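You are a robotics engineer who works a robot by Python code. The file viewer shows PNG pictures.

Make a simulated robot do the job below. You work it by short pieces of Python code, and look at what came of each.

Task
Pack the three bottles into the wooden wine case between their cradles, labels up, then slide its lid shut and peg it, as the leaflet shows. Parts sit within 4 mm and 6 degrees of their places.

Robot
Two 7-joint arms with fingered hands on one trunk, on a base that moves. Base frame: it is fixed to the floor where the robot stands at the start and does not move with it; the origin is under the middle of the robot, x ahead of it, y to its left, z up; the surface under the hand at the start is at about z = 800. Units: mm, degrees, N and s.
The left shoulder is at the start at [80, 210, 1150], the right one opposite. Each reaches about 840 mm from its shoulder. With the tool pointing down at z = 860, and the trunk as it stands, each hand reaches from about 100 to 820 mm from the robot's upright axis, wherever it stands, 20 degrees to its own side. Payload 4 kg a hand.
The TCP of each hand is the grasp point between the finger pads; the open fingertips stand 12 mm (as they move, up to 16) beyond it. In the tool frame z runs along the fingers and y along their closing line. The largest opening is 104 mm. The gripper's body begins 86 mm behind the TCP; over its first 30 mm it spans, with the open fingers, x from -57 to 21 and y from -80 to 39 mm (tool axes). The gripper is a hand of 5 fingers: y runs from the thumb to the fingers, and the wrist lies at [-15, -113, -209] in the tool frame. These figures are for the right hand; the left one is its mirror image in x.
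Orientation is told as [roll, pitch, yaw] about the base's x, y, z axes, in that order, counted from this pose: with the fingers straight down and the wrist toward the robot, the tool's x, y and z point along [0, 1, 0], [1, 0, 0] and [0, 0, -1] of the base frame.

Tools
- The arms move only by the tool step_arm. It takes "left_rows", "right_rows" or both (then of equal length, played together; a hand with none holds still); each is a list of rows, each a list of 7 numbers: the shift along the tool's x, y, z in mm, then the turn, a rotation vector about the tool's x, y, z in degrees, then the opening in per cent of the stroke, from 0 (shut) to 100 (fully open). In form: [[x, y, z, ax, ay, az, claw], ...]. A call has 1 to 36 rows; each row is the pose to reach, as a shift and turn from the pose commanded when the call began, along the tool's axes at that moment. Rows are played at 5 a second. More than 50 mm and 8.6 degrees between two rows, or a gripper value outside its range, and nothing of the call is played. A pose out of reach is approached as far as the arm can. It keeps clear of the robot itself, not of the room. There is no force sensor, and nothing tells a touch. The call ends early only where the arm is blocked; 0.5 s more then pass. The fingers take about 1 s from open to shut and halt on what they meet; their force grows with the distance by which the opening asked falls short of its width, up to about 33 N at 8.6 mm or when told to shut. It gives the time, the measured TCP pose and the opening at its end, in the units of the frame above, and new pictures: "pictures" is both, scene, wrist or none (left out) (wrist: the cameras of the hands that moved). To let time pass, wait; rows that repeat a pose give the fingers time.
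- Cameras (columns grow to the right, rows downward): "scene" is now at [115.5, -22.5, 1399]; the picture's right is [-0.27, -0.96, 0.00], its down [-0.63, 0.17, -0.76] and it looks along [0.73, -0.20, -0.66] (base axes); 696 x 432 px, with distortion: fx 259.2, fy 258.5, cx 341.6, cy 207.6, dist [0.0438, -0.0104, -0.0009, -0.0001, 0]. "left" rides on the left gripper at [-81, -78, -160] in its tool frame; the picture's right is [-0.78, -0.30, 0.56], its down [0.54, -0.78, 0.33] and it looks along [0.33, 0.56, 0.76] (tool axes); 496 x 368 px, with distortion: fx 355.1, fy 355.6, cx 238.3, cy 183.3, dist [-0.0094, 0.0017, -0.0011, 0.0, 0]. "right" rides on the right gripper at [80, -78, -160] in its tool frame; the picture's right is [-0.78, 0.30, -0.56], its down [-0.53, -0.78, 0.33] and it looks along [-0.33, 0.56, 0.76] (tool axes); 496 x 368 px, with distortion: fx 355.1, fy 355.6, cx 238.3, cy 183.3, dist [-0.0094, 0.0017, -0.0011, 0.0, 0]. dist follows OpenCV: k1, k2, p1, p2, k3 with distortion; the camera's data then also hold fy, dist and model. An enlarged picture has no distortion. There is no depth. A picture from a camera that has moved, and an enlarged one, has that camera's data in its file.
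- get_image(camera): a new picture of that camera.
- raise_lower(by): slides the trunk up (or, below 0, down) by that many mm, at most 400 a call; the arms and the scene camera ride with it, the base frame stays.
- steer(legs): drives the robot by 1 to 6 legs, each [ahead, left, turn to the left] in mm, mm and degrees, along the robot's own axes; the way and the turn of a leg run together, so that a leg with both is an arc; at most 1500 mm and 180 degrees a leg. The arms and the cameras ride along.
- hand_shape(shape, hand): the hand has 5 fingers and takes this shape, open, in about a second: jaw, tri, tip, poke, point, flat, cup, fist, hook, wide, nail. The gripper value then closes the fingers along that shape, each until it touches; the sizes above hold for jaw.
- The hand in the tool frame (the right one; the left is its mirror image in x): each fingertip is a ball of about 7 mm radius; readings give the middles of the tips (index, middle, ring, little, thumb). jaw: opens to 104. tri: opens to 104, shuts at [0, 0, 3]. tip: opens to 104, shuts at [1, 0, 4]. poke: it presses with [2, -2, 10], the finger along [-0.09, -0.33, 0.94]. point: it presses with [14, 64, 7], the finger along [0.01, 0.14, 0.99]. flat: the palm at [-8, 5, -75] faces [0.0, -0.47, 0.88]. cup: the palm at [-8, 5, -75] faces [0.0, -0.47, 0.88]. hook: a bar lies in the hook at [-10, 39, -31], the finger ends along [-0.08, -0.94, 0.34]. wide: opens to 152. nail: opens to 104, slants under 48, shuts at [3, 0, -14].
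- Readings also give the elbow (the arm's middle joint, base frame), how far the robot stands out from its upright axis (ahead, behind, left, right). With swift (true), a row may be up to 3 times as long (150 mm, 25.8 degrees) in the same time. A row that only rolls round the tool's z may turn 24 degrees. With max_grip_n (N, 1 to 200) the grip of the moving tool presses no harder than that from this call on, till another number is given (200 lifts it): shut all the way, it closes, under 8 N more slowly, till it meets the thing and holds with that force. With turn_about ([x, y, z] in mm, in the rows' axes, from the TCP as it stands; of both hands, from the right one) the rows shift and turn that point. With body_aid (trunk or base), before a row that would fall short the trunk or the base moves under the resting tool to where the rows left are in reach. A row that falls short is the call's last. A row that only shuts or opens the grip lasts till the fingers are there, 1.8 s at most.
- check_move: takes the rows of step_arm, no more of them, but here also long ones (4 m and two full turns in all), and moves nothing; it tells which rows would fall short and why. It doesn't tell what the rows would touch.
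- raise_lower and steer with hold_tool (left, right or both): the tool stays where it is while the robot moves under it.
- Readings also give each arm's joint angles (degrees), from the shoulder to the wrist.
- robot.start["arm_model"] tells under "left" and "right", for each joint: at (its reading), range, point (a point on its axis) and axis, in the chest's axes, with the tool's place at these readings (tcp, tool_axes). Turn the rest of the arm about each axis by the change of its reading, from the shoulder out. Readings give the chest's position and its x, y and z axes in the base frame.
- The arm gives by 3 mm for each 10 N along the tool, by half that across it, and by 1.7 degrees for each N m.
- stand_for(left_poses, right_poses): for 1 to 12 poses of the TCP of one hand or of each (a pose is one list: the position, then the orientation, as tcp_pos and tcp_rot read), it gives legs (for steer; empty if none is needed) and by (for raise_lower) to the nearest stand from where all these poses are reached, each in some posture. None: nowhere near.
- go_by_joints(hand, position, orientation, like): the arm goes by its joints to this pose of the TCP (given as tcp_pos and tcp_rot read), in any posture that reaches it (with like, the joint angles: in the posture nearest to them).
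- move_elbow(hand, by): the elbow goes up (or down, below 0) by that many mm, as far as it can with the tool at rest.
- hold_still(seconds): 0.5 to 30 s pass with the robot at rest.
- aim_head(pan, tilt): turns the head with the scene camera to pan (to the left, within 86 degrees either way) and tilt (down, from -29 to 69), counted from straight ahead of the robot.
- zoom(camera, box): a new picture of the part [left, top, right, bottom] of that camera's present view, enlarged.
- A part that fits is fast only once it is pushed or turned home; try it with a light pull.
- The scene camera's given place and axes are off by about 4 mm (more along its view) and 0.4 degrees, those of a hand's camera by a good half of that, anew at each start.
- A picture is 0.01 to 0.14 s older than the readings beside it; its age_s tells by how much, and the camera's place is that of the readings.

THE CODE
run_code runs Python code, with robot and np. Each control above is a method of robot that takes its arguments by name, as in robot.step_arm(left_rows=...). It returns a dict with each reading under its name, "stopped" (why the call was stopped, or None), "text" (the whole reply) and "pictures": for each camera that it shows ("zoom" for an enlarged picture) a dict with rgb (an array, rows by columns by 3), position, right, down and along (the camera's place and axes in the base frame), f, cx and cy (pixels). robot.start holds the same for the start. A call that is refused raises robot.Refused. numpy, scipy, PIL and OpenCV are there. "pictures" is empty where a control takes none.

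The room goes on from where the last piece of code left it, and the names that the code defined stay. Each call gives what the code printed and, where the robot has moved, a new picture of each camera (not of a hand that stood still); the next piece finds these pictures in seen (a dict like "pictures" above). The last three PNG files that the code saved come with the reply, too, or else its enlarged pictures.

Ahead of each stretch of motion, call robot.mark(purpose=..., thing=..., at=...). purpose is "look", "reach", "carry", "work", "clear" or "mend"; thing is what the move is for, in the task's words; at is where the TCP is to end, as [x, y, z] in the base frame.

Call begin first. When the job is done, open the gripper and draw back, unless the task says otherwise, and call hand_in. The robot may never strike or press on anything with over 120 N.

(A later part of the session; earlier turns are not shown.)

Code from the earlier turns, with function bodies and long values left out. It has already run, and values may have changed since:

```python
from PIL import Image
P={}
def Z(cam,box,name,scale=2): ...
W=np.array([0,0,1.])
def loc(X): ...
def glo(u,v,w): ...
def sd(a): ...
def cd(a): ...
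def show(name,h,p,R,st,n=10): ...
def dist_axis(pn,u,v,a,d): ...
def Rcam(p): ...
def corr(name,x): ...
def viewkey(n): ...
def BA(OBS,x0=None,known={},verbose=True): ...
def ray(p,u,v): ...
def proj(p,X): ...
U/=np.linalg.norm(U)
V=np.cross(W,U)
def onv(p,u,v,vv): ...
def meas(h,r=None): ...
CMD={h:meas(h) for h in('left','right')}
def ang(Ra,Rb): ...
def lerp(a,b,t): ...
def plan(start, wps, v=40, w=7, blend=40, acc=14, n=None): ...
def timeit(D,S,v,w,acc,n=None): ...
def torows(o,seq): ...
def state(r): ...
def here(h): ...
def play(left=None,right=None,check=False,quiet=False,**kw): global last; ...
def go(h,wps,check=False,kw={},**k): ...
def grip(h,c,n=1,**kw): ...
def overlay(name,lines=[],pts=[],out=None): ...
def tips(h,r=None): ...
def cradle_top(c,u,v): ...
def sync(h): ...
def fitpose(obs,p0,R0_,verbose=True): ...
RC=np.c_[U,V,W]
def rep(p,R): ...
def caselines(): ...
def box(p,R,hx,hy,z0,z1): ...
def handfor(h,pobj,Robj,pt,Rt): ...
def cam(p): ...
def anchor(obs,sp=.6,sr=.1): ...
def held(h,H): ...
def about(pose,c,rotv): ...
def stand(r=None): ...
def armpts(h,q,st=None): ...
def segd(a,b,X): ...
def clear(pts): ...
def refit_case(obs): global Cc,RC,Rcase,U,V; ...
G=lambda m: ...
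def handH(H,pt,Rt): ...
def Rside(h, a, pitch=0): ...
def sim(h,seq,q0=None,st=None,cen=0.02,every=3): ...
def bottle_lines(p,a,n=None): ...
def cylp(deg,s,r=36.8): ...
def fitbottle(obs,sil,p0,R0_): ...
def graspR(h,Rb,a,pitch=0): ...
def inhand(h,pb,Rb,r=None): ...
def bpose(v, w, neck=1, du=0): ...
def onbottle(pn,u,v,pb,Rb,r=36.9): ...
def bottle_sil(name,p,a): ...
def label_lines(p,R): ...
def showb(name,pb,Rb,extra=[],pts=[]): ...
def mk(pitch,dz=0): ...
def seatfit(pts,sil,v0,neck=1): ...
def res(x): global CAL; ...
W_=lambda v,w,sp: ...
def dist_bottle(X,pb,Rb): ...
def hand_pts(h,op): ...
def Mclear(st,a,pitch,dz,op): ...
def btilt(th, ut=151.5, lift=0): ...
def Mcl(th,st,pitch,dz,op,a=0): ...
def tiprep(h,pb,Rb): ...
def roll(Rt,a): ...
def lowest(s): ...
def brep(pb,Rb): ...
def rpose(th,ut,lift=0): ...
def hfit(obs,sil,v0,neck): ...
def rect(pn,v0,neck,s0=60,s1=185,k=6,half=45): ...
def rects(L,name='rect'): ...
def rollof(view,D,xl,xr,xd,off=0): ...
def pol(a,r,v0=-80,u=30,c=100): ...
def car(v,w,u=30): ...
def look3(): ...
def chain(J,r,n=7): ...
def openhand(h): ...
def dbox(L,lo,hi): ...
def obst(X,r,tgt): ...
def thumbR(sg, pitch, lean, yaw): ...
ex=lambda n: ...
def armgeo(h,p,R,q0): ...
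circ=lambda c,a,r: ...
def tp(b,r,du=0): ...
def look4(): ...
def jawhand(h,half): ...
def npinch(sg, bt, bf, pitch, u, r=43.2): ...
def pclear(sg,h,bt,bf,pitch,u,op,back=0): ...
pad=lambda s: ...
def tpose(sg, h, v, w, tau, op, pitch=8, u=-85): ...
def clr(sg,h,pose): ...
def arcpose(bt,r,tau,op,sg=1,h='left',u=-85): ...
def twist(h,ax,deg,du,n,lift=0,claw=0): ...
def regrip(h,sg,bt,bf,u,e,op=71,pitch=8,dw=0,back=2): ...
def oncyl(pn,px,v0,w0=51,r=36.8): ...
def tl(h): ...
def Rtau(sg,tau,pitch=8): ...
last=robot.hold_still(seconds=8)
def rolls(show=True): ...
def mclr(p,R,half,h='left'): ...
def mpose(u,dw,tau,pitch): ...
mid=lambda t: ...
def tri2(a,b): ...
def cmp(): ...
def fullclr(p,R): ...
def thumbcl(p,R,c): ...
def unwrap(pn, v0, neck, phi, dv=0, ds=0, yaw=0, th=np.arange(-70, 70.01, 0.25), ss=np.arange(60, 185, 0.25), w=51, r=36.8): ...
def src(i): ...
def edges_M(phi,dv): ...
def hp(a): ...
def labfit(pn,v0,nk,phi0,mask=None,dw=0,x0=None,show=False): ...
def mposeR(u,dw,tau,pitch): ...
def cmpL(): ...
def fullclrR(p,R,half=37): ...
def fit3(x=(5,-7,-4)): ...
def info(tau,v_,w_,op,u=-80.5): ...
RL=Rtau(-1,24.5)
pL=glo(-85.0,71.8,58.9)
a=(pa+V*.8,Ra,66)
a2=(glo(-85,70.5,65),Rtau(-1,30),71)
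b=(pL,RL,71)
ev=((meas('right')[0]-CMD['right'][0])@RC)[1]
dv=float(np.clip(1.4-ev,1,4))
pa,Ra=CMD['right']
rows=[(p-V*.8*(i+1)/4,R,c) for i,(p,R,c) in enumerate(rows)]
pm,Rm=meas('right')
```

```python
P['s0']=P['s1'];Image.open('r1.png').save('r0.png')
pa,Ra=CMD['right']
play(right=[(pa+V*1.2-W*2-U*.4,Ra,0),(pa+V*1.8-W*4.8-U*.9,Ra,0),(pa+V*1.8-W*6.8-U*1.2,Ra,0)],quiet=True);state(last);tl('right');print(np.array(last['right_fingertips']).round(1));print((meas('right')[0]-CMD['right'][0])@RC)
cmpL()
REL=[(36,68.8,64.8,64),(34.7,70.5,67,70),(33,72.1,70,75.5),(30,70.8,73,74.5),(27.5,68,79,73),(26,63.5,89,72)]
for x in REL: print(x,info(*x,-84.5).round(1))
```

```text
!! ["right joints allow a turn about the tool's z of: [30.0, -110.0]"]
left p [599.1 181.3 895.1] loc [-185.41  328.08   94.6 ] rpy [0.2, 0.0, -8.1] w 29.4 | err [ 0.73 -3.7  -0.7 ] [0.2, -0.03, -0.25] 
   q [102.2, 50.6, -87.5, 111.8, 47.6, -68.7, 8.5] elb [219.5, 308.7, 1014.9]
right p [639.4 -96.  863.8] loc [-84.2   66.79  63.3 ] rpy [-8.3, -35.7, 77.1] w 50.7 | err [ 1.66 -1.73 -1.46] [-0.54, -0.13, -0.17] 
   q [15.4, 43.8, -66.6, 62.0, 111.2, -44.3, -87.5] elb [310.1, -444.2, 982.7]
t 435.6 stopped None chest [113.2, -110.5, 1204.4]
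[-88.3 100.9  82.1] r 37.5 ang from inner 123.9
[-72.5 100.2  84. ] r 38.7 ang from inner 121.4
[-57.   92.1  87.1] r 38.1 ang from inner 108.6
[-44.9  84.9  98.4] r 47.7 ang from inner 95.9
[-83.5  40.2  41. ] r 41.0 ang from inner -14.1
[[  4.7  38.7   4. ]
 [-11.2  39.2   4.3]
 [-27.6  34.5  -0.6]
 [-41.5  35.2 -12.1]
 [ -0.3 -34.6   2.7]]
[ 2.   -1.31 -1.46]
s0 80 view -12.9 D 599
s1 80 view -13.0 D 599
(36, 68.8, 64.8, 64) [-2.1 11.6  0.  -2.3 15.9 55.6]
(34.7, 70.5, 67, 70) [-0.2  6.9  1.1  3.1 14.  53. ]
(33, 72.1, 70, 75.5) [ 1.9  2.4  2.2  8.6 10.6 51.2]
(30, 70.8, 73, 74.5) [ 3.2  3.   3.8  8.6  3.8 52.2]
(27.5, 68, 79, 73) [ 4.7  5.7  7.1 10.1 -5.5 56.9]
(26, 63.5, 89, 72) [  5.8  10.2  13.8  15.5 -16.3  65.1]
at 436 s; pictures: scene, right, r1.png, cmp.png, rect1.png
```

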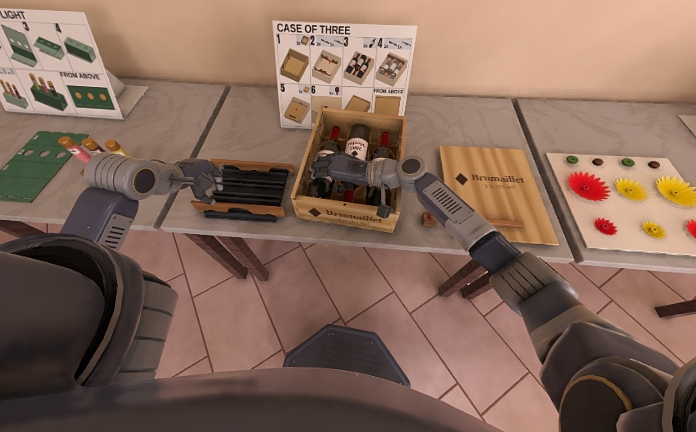

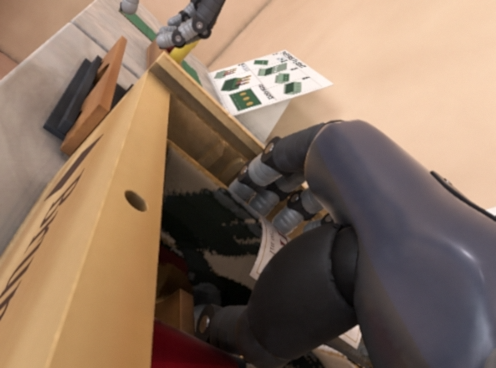

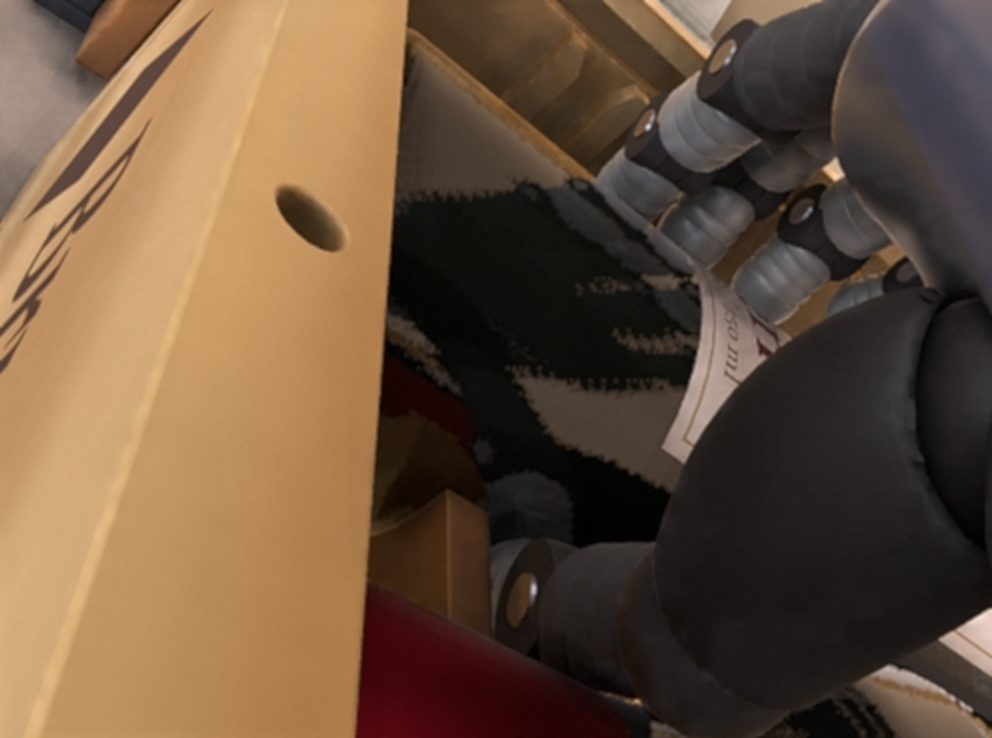

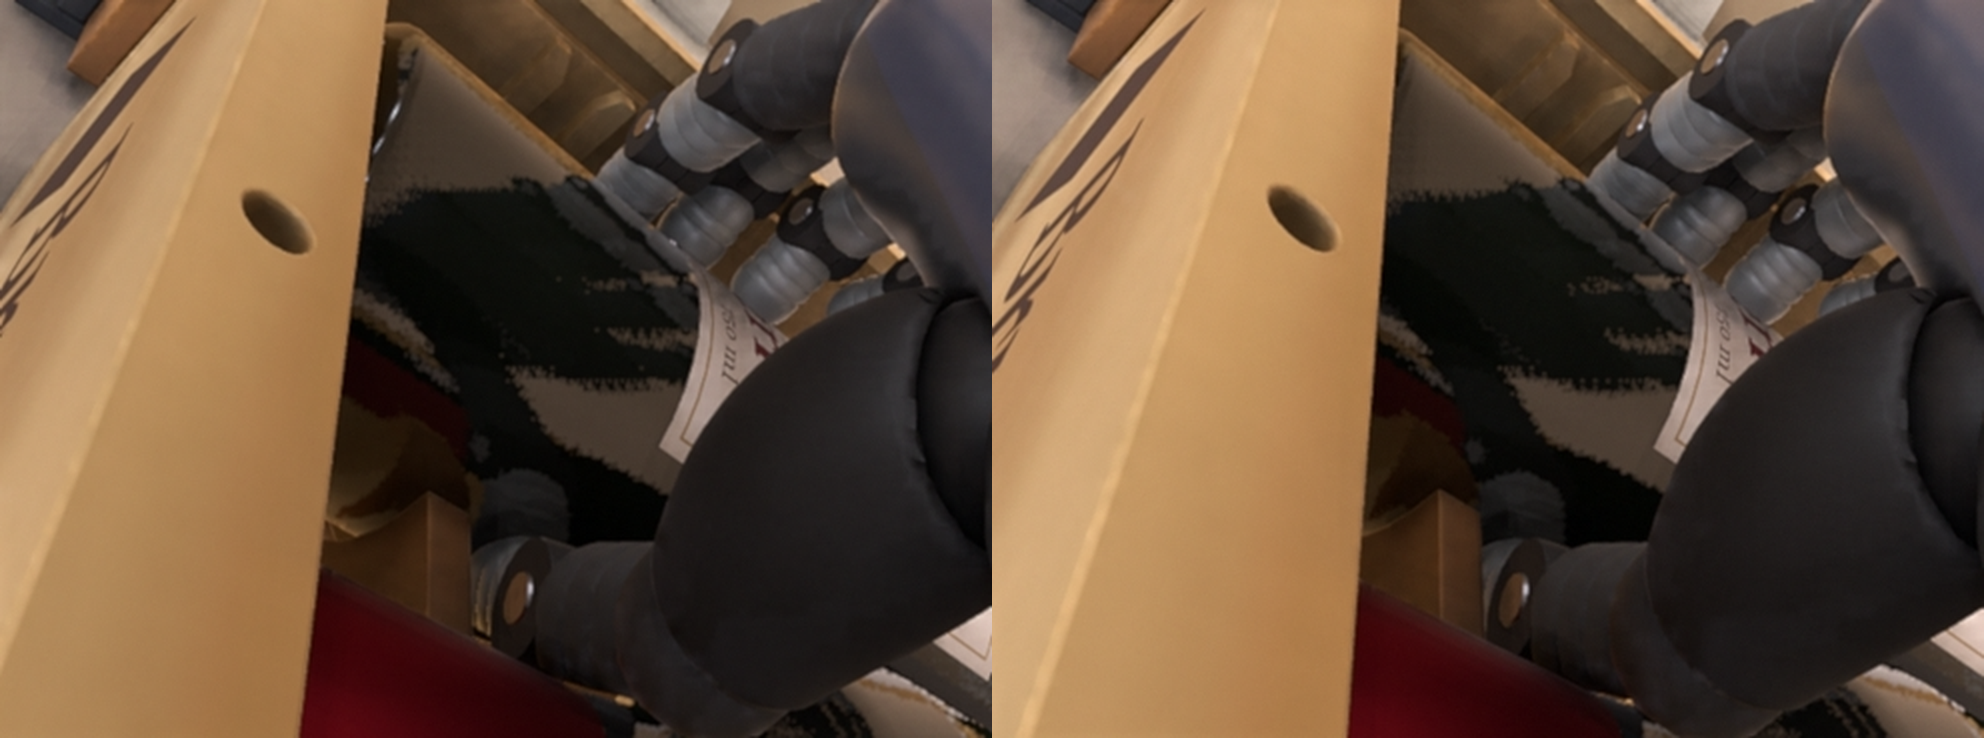

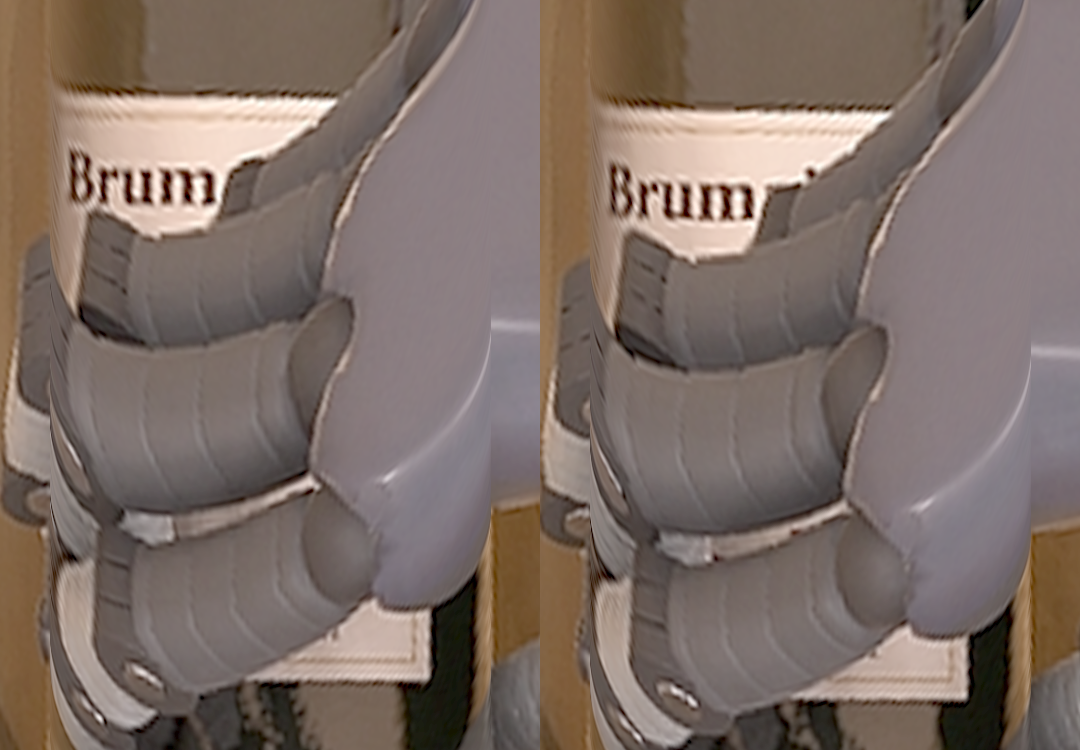

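```python
pa,Ra=CMD['right'];e=U*1.5-W*.5
rows=[(pa+V*.3+W*.3,Ra,64),(pa+V*.8+W*.8,Ra,64)]+[(glo(-84.5,v_,w_)-e,Rtau(-1,tau),op) for tau,v_,w_,op in REL[1:]]
pW=glo(-60,-235,165);RW=Rtau(-1,16,4)
S=plan(rows[-1],[(glo(-82,48,125),Rtau(-1,24),72,24),(glo(-70,-50,165),Rtau(-1,20),72),(pW,RW,72)],v=44,w=7,blend=30,acc=12)
robot.mark(purpose='clear',thing='left bottle',at=list(map(float,pW)))
play(right=rows+S)
rolls();fit3((0,0,-6))
```

```text
!! ["right joints allow a turn about the tool's z of: [230.0, -100.0]"]
left p [599.3 180.8 895.4] loc [-185.1   327.64   94.9 ] rpy [0.2, 0.0, -8.1] w 29.4 | err [ 0.93 -4.2  -0.4 ] [0.2, -0.03, -0.25] 
   q [102.0, 50.7, -87.3, 111.8, 47.8, -68.9, 8.5] elb [220.7, 308.1, 1012.9]
right p [ 597.8 -394.9  963.8] loc [ -58.   -233.85  163.3 ] rpy [-3.9, -16.0, 77.0] w 74.3 | err [ 2.21  0.67 -1.7 ] [0.02, 0.09, -0.07] 
   q [47.3, 67.9, -70.7, 67.1, 112.4, -80.4, -77.5] elb [257.3, -582.4, 1083.2]
t 440.9 stopped None chest [112.9, -110.3, 1203.1]
t 440.9 L,M,R (roll,y,area) [(2.1, 327.2, 8900), (2.4, 322.8, 9215), (-9.5, 334.6, 9106)]
t 440.9 [([2.87, 0.3, 0.01, 0.43], 0.066), ([-0.75, 0.78, -0.41, 0.18], 0.307), ([-4.31, -0.48, -2.3, 0.15], 0.309)]
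at 441 s; pictures: scene, right, rect1.png
```

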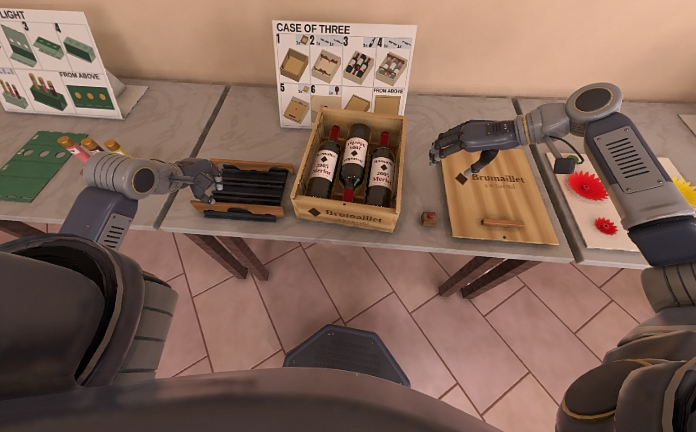

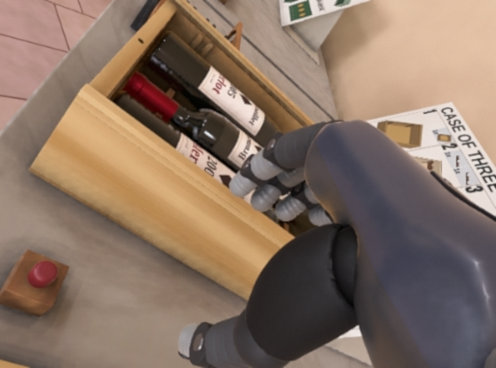

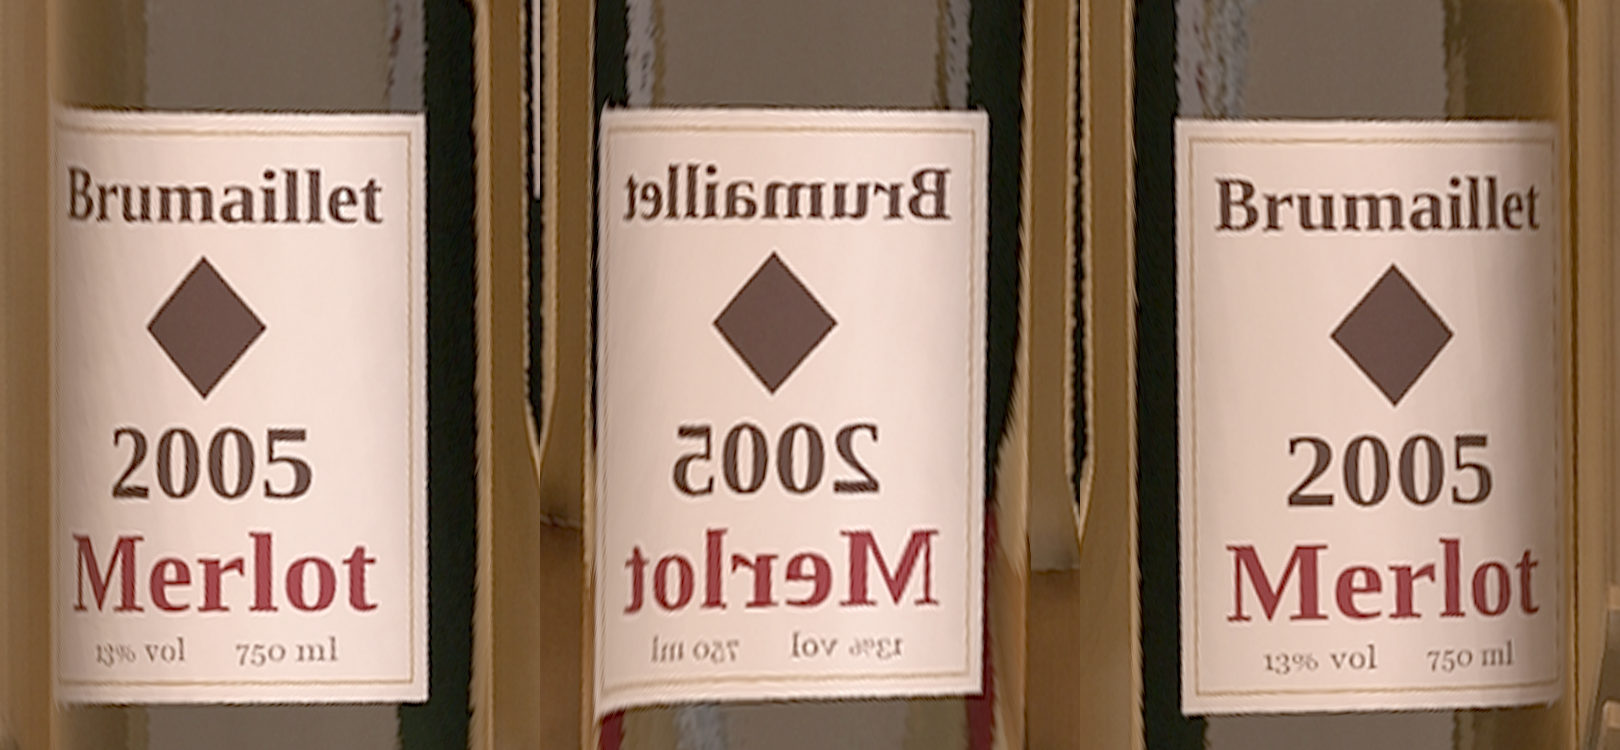

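```python
def fit3(ro=None):
    ro=ro or rolls();o=[]
    for (pn,v0,nk),x in zip((('s2',80,1),('s3',0,-1),('s4',-80,1)),ro):
        a,b=labfit(pn,v0,nk,x[0],x0=[x[0],.8,(326.5-x[1])/6,0]);o.append((a.tolist(),b))
    print('   fit',o);return o
fit3();
Z('scene',[296,105,410,215],'s1');overlay('s1',caselines(),[glo(-162.6,0,97.3)])
```

```text
t 440.9 L,M,R (roll,y,area) [(2.1, 327.1, 8901), (2.4, 322.8, 9214), (-9.5, 334.6, 9109)]
   fit [([2.87, 0.3, 0.01, 0.44], 0.066), ([3.43, 0.19, 0.72, 0.78], 0.05), ([-7.83, -0.28, -1.26, 0.76], 0.066)]
at 441 s; pictures: rect1.png, s1.png
```

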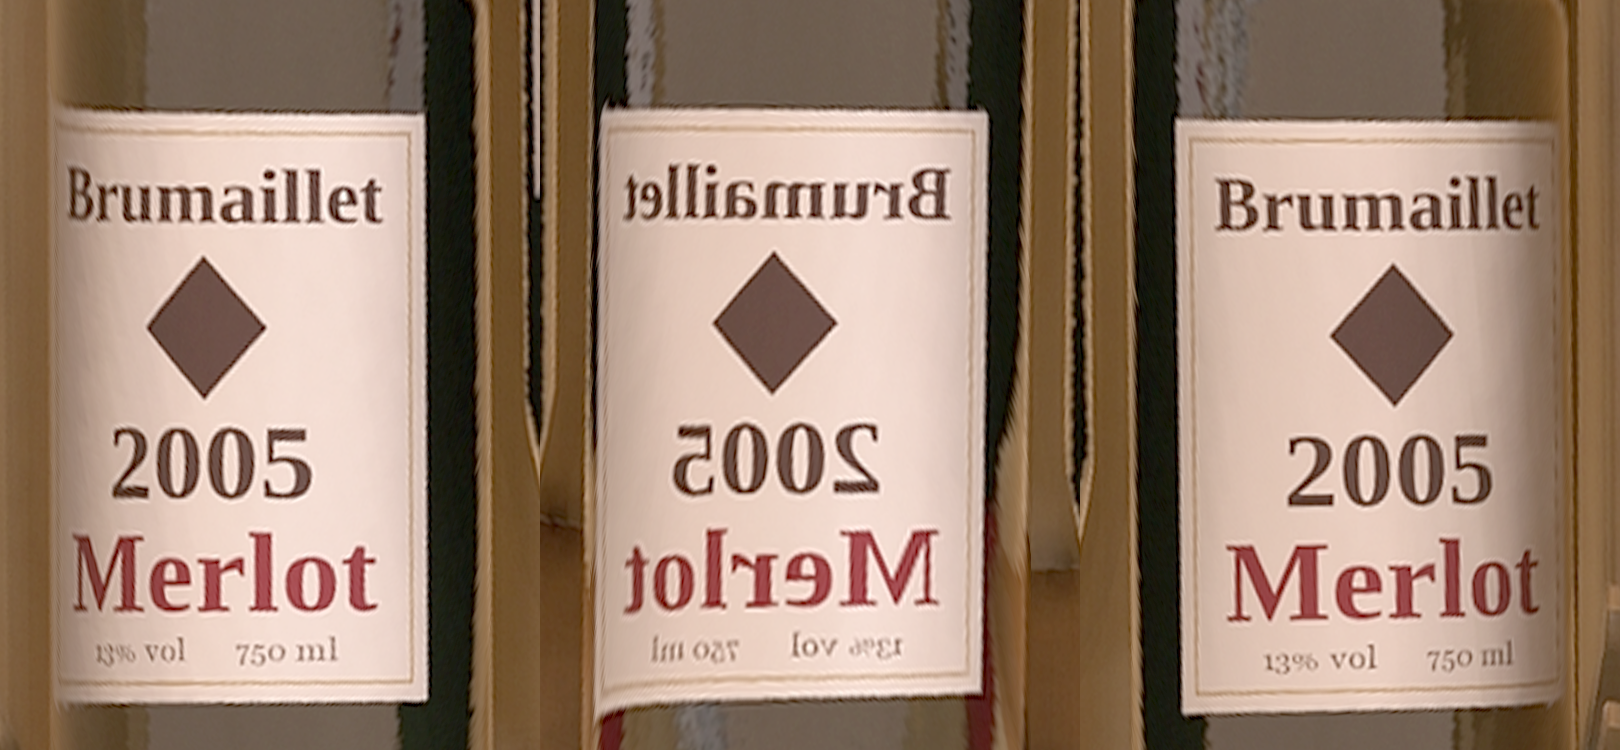

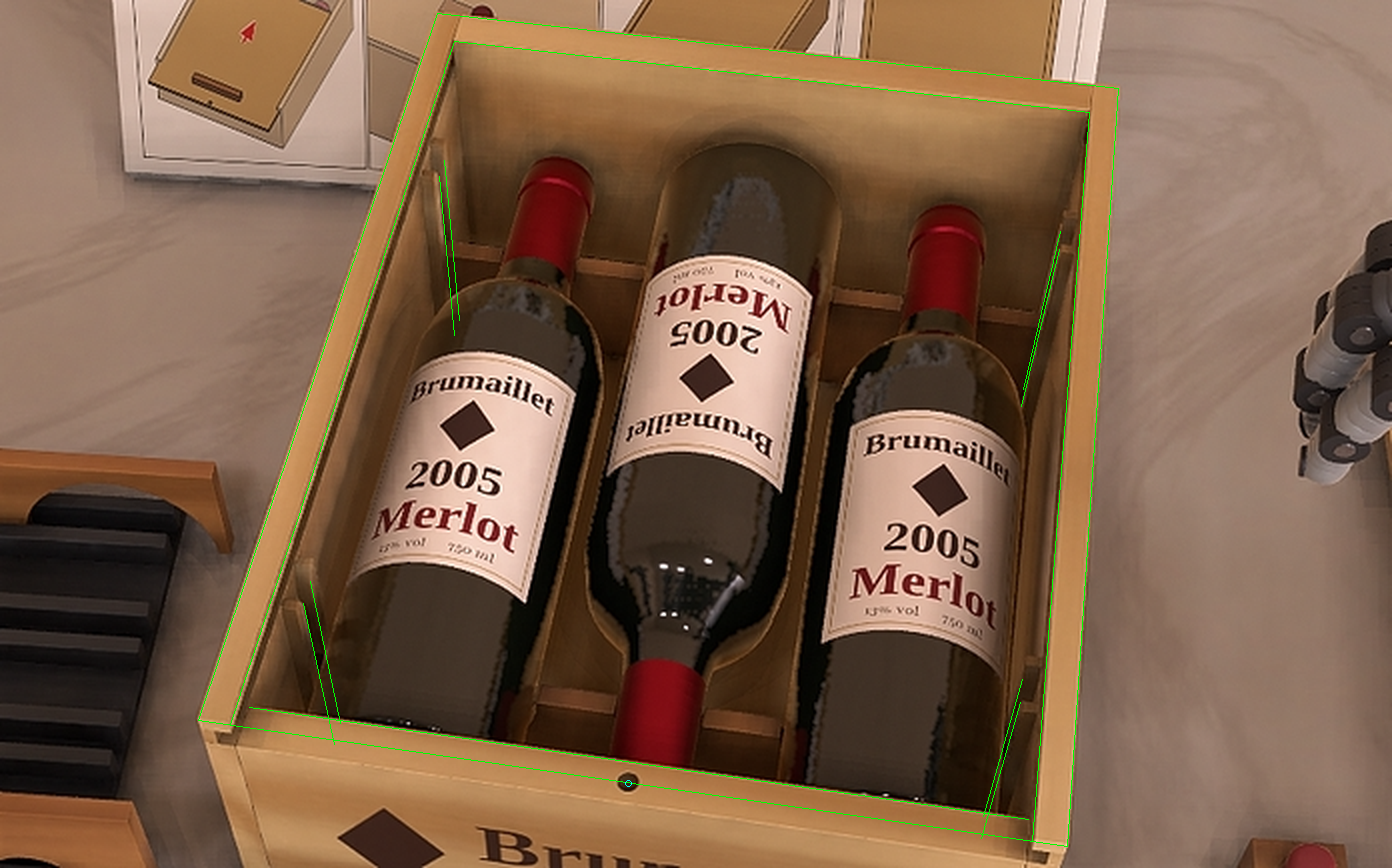

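```python
RP_=Rtau(1,25.3);pP=glo(-84,-73.2,59.6)
Ra=CMD['left'][1];mid=lambda t:lerp((0*U,Ra,0),(0*U,RP_,0),t)[1]
S=plan(here('left'),[(glo(-170,265,165),mid(.2),45),(glo(-95,40,170),mid(.9),70),(pP-RP_[:,2]*62+W*8,RP_,70,30),(pP-RP_[:,2]*34+W*3,RP_,70,18),(pP-RP_[:,2]*15+W*1,RP_,70,12)],v=44,w=7.5,blend=35,acc=12)
for p,R,c in S:
    X,r,idx=jawhand('left',c*.52+7);X=X@R.T+p;o=obst(X,r,None);print(np.round(loc(p)),{k:round(float(v),1) for k,v in o.items()})
play(left=S+[(pP,RP_,70),(*about((pP,RP_),glo(0,-80,51),-U*9),0)],check=True)
```

```text
[-186.  326.  101.] {'R': 342.8, 'M': 301.5, 'L': 202.6, 'crad': 203.8, 'front': 181.1, 'side': 180.3, 'floor': 81.6}
[-183.  314.  114.] {'R': 345.5, 'M': 290.3, 'L': 192.1, 'crad': 193.3, 'front': 168.4, 'side': 167.4, 'floor': 94.7}
[-178.  295.  134.] {'R': 331.4, 'M': 273.1, 'L': 177.8, 'crad': 179.6, 'front': 150.1, 'side': 147.8, 'floor': 114.1}
[-171.  270.  157.] {'R': 310.0, 'M': 252.1, 'L': 162.7, 'crad': 166.4, 'front': 131.2, 'side': 125.8, 'floor': 136.1}
[-163.  245.  165.] {'R': 285.7, 'M': 228.4, 'L': 144.2, 'crad': 150.4, 'front': 112.3, 'side': 103.6, 'floor': 143.4}
[-155.  220.  166.] {'R': 259.7, 'M': 203.1, 'L': 123.9, 'crad': 133.2, 'front': 93.9, 'side': 81.3, 'floor': 142.5}
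[-147.  195.  167.] {'R': 234.3, 'M': 179.1, 'L': 106.4, 'crad': 120.8, 'front': 81.8, 'side': 64.0, 'floor': 141.5}
[-138.  170.  167.] {'R': 209.8, 'M': 157.0, 'L': 92.9, 'crad': 114.6, 'front': 75.9, 'side': 55.8, 'floor': 140.4}
[-130.  145.  168.] {'R': 186.5, 'M': 137.5, 'L': 84.6, 'crad': 114.3, 'front': 61.6, 'side': 51.3, 'floor': 139.3}
[-122.  121.  168.] {'R': 164.7, 'M': 121.0, 'L': 80.2, 'crad': 102.9, 'front': 52.7, 'side': 39.2, 'floor': 138.2}
[-114.   96.  169.] {'R': 144.9, 'M': 106.6, 'L': 68.4, 'crad': 95.3, 'front': 52.9, 'side': 34.9, 'floor': 137.1}
[-105.   71.  169.] {'R': 127.6, 'M': 97.2, 'L': 59.8, 'crad': 92.1, 'front': 58.1, 'side': 37.0, 'floor': 136.0}
[-98.  44. 168.] {'R': 110.6, 'M': 91.8, 'L': 53.4, 'crad': 88.5, 'front': 63.5, 'side': 48.6, 'floor': 133.0}
[-94.  13. 156.] {'R': 85.6, 'M': 69.7, 'L': 45.1, 'crad': 75.5, 'front': 60.4, 'side': 67.2, 'floor': 120.0}
[-94. -13. 141.] {'R': 64.1, 'M': 47.6, 'L': 44.9, 'crad': 61.2, 'front': 56.2, 'side': 75.0, 'floor': 105.6}
[-93. -39. 127.] {'R': 46.8, 'M': 30.9, 'L': 53.7, 'crad': 46.9, 'front': 54.8, 'side': 46.1, 'floor': 91.0}
[-91. -52. 110.] {'R': 30.7, 'M': 18.1, 'L': 56.3, 'crad': 30.1, 'front': 53.0, 'side': 25.5, 'floor': 73.5}
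[-89. -59.  94.] {'R': 17.0, 'M': 7.8, 'L': 54.6, 'crad': 16.1, 'front': 51.2, 'side': 15.9, 'floor': 57.8}
[-87. -64.  82.] {'R': 7.9, 'M': 4.6, 'L': 53.9, 'crad': 8.1, 'front': 48.0, 'side': 10.5, 'floor': 45.7}
[-86. -67.  74.] {'R': 3.1, 'M': 3.4, 'L': 53.5, 'crad': 6.4, 'front': 46.0, 'side': 6.8, 'floor': 37.9}
22 rows; every row is in reach
left fingertips at the last pose, as now bent (base frame): [[600.0, -251.0, 866.0], [616.0, -253.0, 867.0], [632.0, -254.0, 873.0], [646.0, -250.0, 886.0], [614.0, -216.0, 843.0]]
at 441 s; pictures: scene
```

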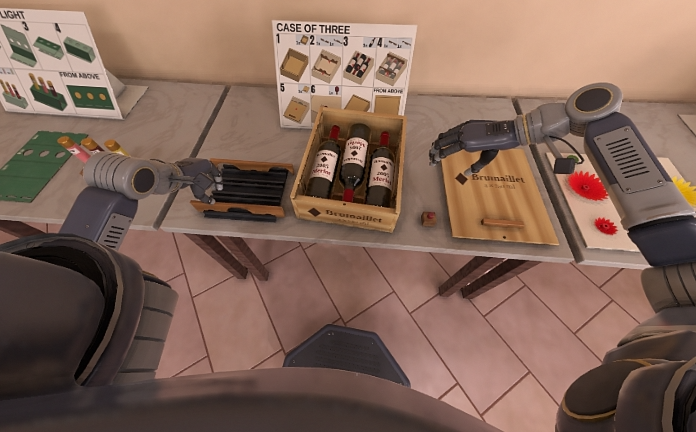

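```python
robot.mark(purpose='mend',thing='right bottle (label straight up)',at=list(map(float,pP)))
play(left=S);tl('left');e=(meas('left')[0]-CMD['left'][0])@RC;print(e)
Z('scene',[310,140,410,230],'s1');Z('left',[180,130,420,368],'l1')
```

```text
!! ["left joints allow a turn about the tool's z of: [120.0, -220.0]"]
left p [ 607.6 -228.   874.8] loc [-85.72 -68.98  74.3 ] rpy [7.9, -25.2, -102.8] w 72.2 | err [-0.12 -2.16  0.27] [0.12, 0.07, 0.06] 
   q [36.0, 46.9, -72.3, 74.0, 100.2, -58.1, -77.4] elb [422.7, 181.7, 994.7]
right p [ 597.8 -394.9  963.8] loc [ -58.   -233.85  163.3 ] rpy [-3.9, -16.0, 77.0] w 74.3 | err [ 2.21  0.67 -1.7 ] [0.02, 0.09, -0.07] 
   q [47.5, 67.8, -70.8, 67.3, 112.3, -80.3, -77.5] elb [259.7, -581.3, 1085.3]
t 445.4 stopped None chest [113.9, -111.7, 1204.2]
[ -91.5 -110.2   88.2] r 47.9 ang from inner 129.1
[ -74.4 -110.6   91.6] r 50.9 ang from inner 127.0
[ -58.4 -106.8   97.1] r 53.3 ang from inner 120.2
[-45.1 -98.9 107.9] r 60.0 ang from inner 108.4
[-84.8 -30.1  53. ] r 49.9 ang from inner 2.3
[ 0.37 -2.13  0.27]
at 445 s; pictures: scene, left, s1.png, l1.png
```

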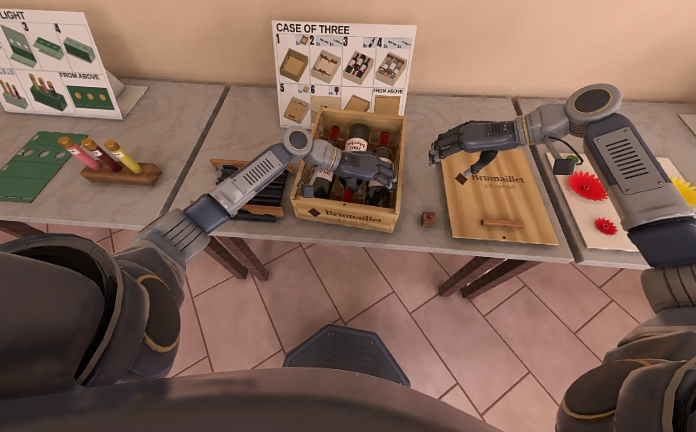

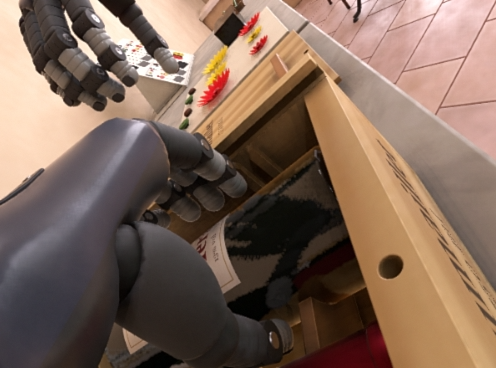

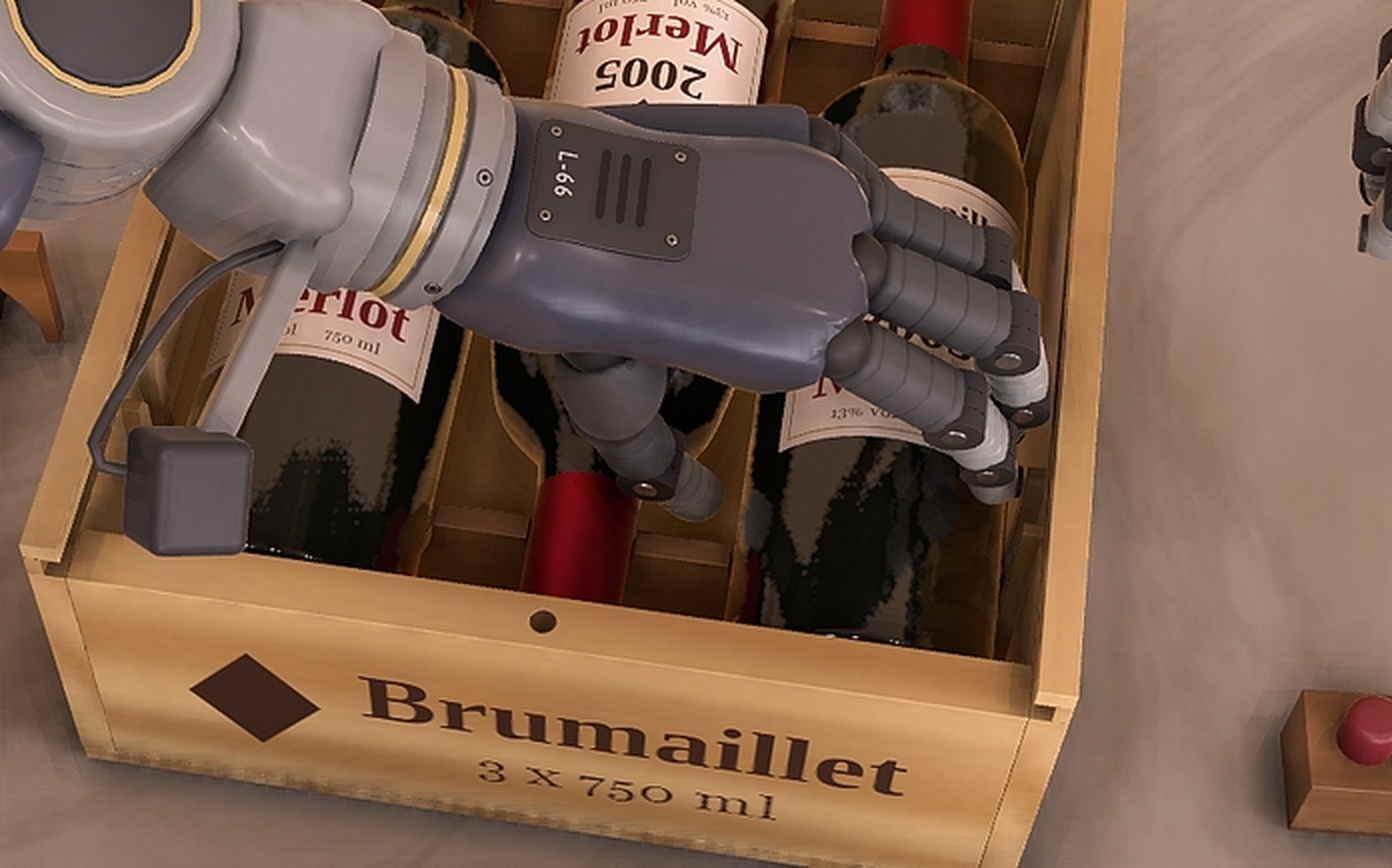

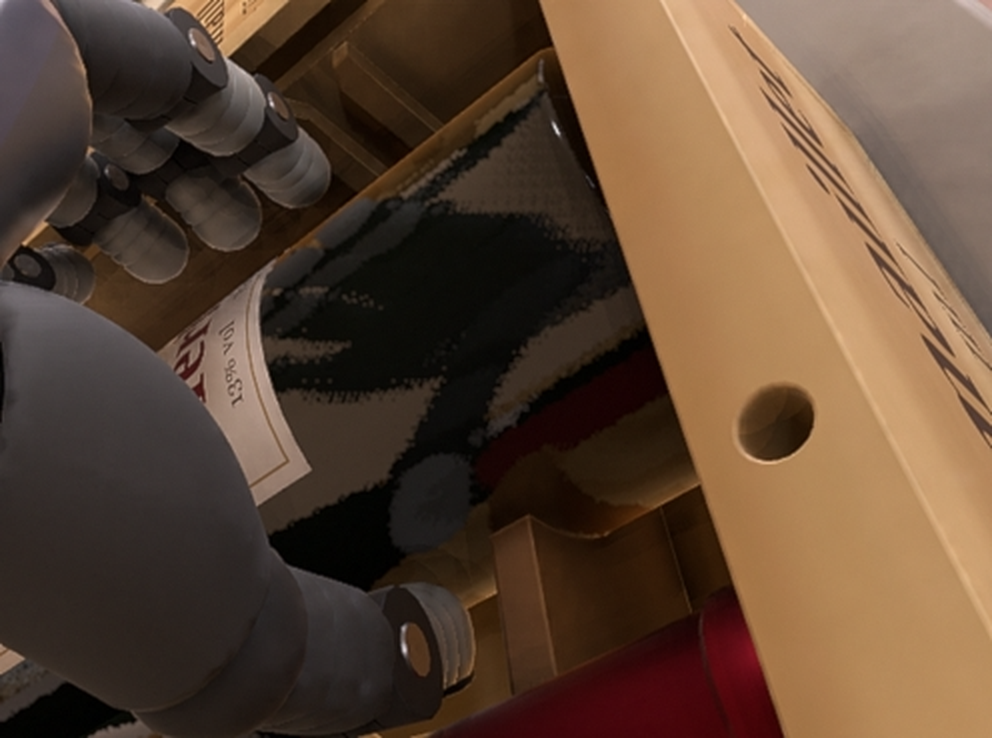

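```python
pP2=glo(-84.4,-72.3,58.4);a=here('left');b=(pP2,RP_,70)
play(left=[lerp(a,b,.4),lerp(a,b,.85),b,b]+[(pP2,RP_,0)]*4,quiet=True);state(last);tl('left');print(np.array(last['left_fingertips']).round(1));print((meas('left')[0]-CMD['left'][0])@RC)
Z('scene',[310,140,410,230],'s0');Z('left',[180,130,420,368],'l0')
play(left=[(glo(-84.4,v_,w_),RP_,0) for v_,w_ in((-71.2,58.6),(-70.2,59.6),(-69.5,61.5),(-69.2,64),(-69.0,66.5),(-68.9,69))],quiet=True);state(last);tl('left');print(np.array(last['left_fingertips']).round(1));print((meas('left')[0]-CMD['left'][0])@RC);cmp()
```

```text
!! ["left joints allow a turn about the tool's z of: [120.0, -220.0]"]
left p [ 609.1 -231.3  862.9] loc [-83.52 -71.86  62.4 ] rpy [8.1, -25.8, -103.0] w 53.7 | err [0.96 0.23 4.  ] [-0.51, 0.02, -0.05] 
   q [35.0, 46.4, -72.7, 71.7, 101.7, -57.0, -80.1] elb [425.9, 176.9, 993.7]
right p [ 597.6 -394.6  964.2] loc [ -58.26 -233.61  163.7 ] rpy [-3.9, -16.0, 77.0] w 74.3 | err [ 2.01  0.97 -1.3 ] [0.02, 0.09, -0.07] 
   q [47.3, 67.9, -70.7, 67.0, 112.4, -80.5, -77.6] elb [263.6, -580.2, 1085.7]
t 447.6 stopped None chest [111.7, -111.5, 1204.2]
[ -87.9 -110.8   76.4] r 39.9 ang from inner 140.5
[ -71.  -109.4   77. ] r 39.2 ang from inner 138.5
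[ -55.5 -104.    82. ] r 39.2 ang from inner 127.7
[-42.2 -96.9  93.9] r 46.1 ang from inner 111.5
[-82.9 -41.   44.1] r 39.6 ang from inner -10.1
[[ -4.9  41.1   3.7]
 [ 12.   40.1   4.9]
 [ 28.3  37.4   0.3]
 [ 43.4  36.2 -11.5]
 [  0.1 -35.8   3.1]]
[0.88 0.44 4.  ]
!! ["left joints allow a turn about the tool's z of: [120.0, -220.0]"]
left p [ 607.8 -230.4  865.6] loc [-84.99 -71.28  65.1 ] rpy [7.9, -25.1, -103.0] w 50.8 | err [-1.1  -2.18 -3.9 ] [0.22, 0.04, -0.14] 
   q [35.3, 46.8, -72.8, 72.7, 100.9, -57.5, -78.7] elb [424.3, 177.9, 993.6]
right p [ 596.4 -396.9  962.6] loc [ -58.92 -236.12  162.1 ] rpy [-3.8, -16.1, 76.9] w 74.3 | err [ 0.81 -1.33 -2.9 ] [0.14, 0.16, -0.14] 
   q [47.5, 68.0, -70.7, 67.3, 112.4, -80.5, -77.4] elb [263.9, -583.7, 1084.0]
t 449.2 stopped None chest [115.0, -111.6, 1203.5]
[ -90.4 -108.5   77.1] r 38.7 ang from inner 137.5
[ -72.2 -106.8   79.2] r 38.9 ang from inner 133.5
[ -58.1 -101.3   83.9] r 39.2 ang from inner 122.9
[-43.6 -96.8  96.2] r 48.2 ang from inner 110.4
[-84.4 -40.2  47.1] r 40.0 ang from inner -5.5
[[ -6.   38.8   4.1]
 [ 12.4  38.1   4. ]
 [ 27.3  35.1  -0.6]
 [ 43.4  36.2 -11.5]
 [  0.1 -35.8   3.1]]
[-0.59 -2.38 -3.9 ]
s0 -80 view 2.4 D 583
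s1 -80 view 2.3 D 583
at 449 s; pictures: scene, left, cmp.png, rect1.png, l0.png
```

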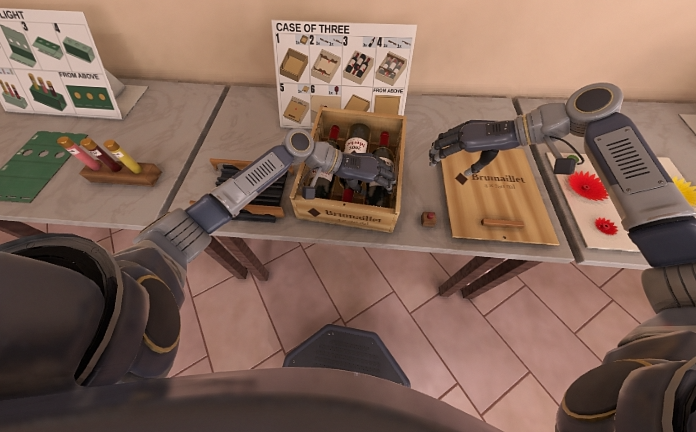

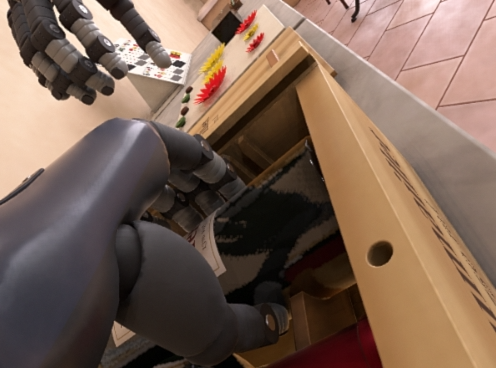

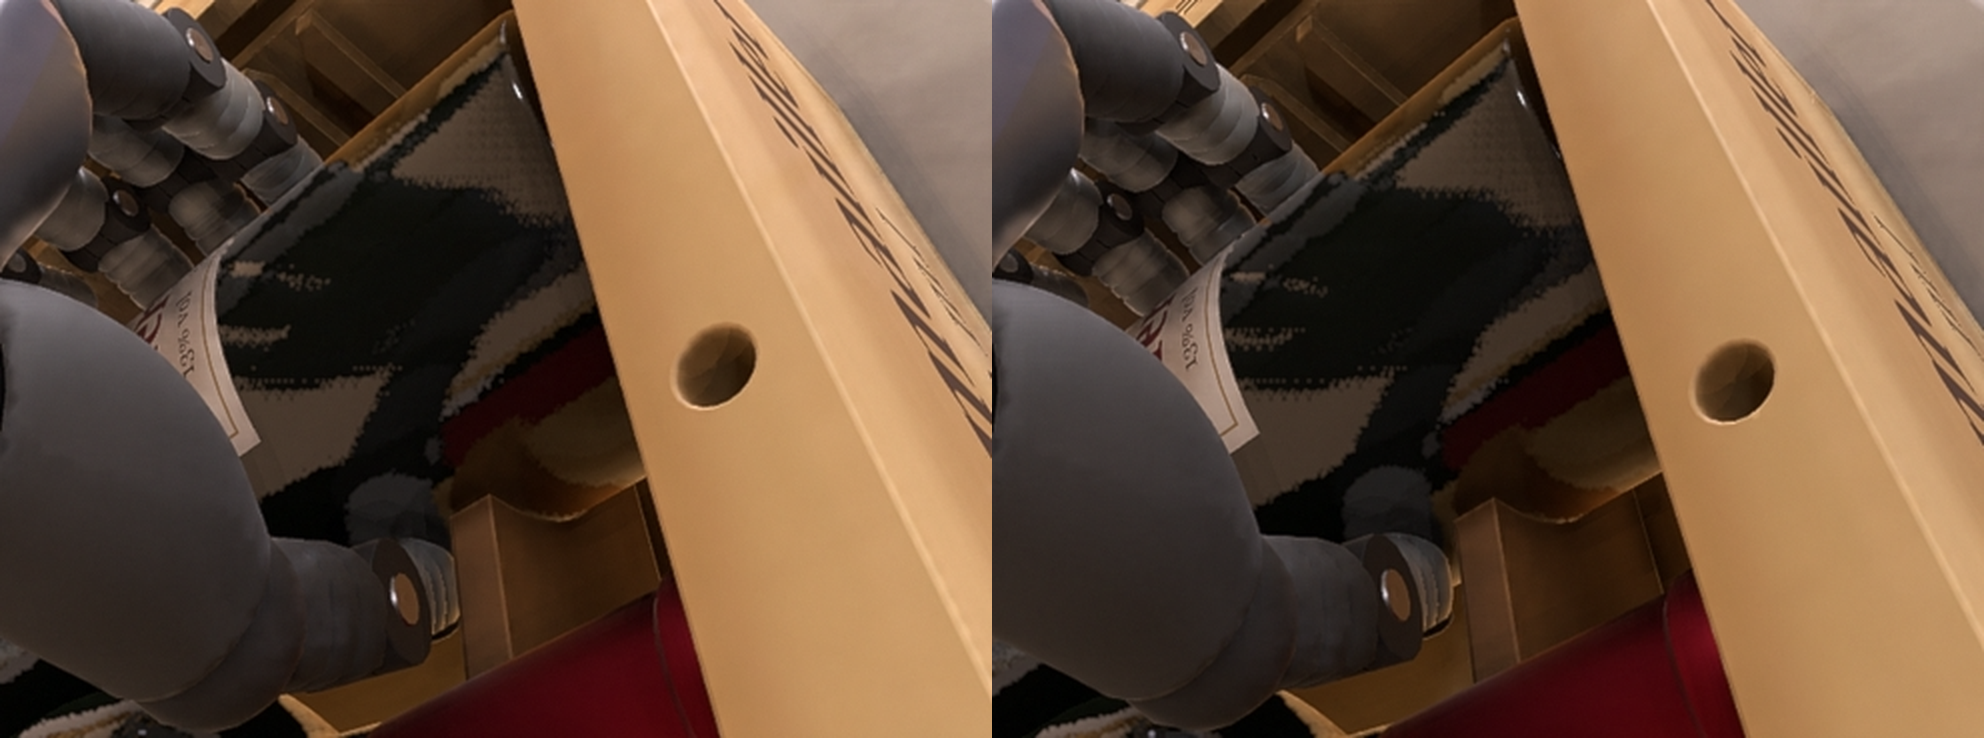

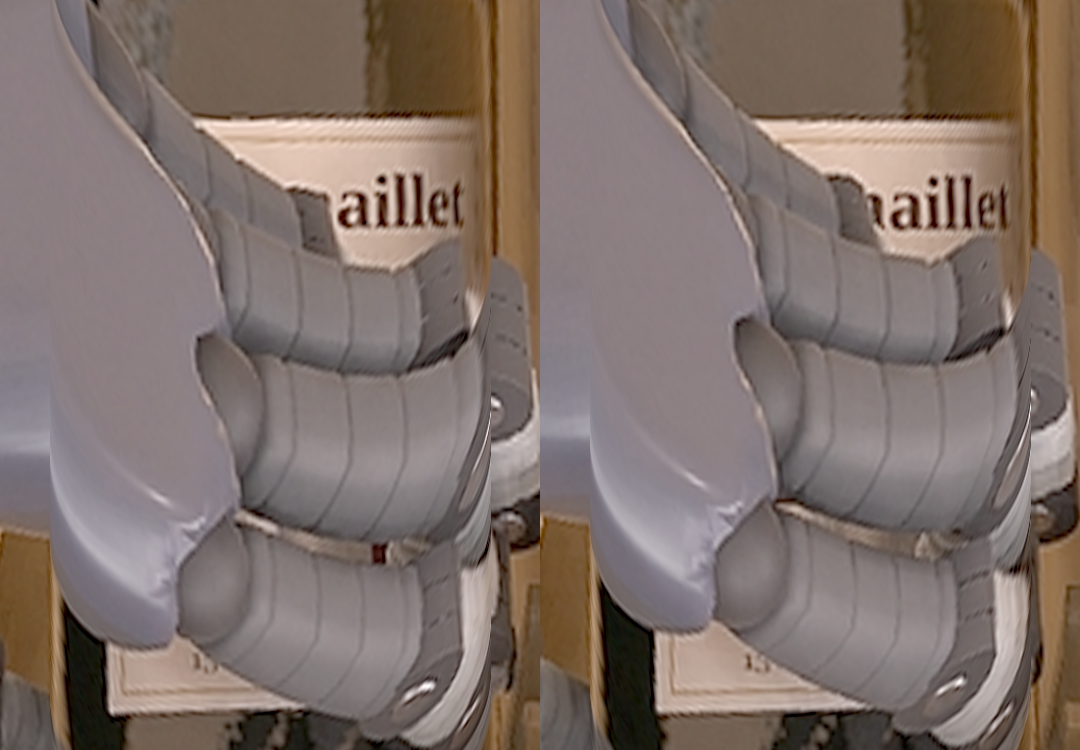

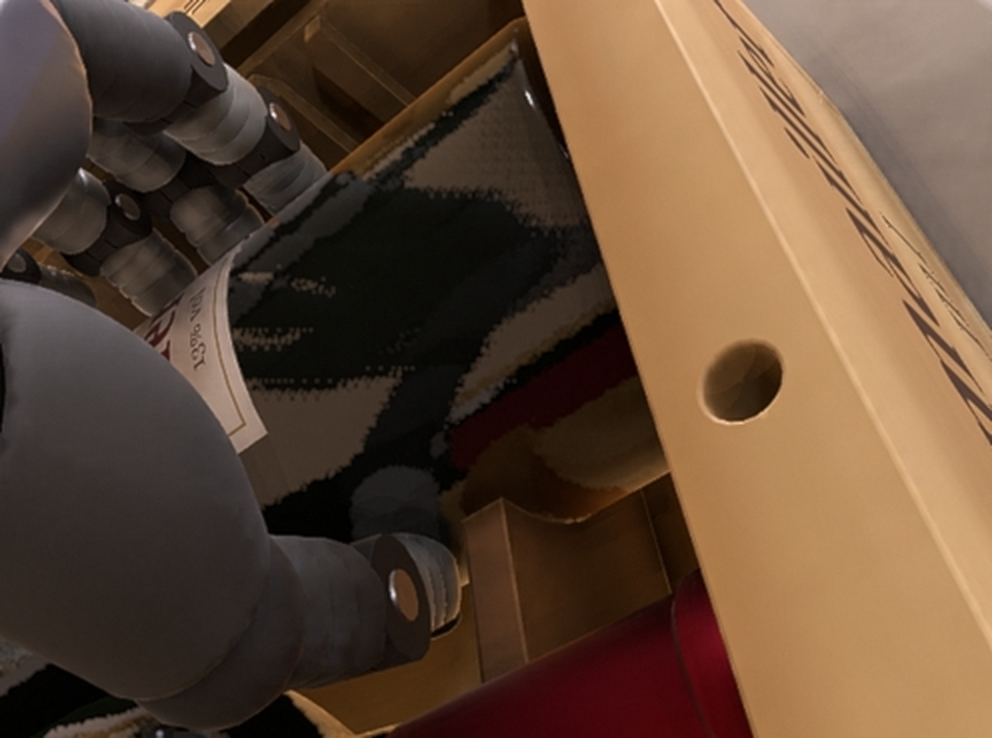

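```python
for tau in(18,19.5,21,22.5):
  for op in (69,72,75):
    best=[]
    for v_ in np.arange(67,75,.5):
      for w_ in np.arange(60,68,.5):
        zz=(w_-51)*cd(tau)+(81-v_)*sd(tau)
        if zz>17 or zz<12: continue
        i=info(tau,v_,w_,op,-84.5);i2=info(tau,v_-1,w_,op,-84.5)
        if i[0]>0.3 and i[1]>0 and i2[3]>-3: best.append((round(zz,1),v_,w_,i[:2].round(1).tolist(),i2[2:].round(1).tolist()))
    best.sort();print(tau,op,best[:1])
```

```text
18 69 []
18 72 []
18 75 []
19.5 69 []
19.5 72 []
19.5 75 []
21 69 []
21 72 [(np.float64(16.5), np.float64(70.0), np.float64(64.5), [2.1, 0.4], [7.9, -3.0, 5.5, 39.1])]
21 75 []
22.5 69 [(np.float64(15.5), np.float64(72.0), np.float64(64.0), [4.3, 0.3], [4.1, -2.8, 7.0, 39.0])]
22.5 72 [(np.float64(14.5), np.float64(71.0), np.float64(62.5), [1.8, 0.3], [6.8, -3.0, 9.1, 37.6])]
22.5 75 [(np.float64(16.2), np.float64(70.0), np.float64(64.0), [0.4, 0.2], [9.1, -1.3, 7.7, 39.5])]
at 449 s; pictures: none, as the robot has not moved
```

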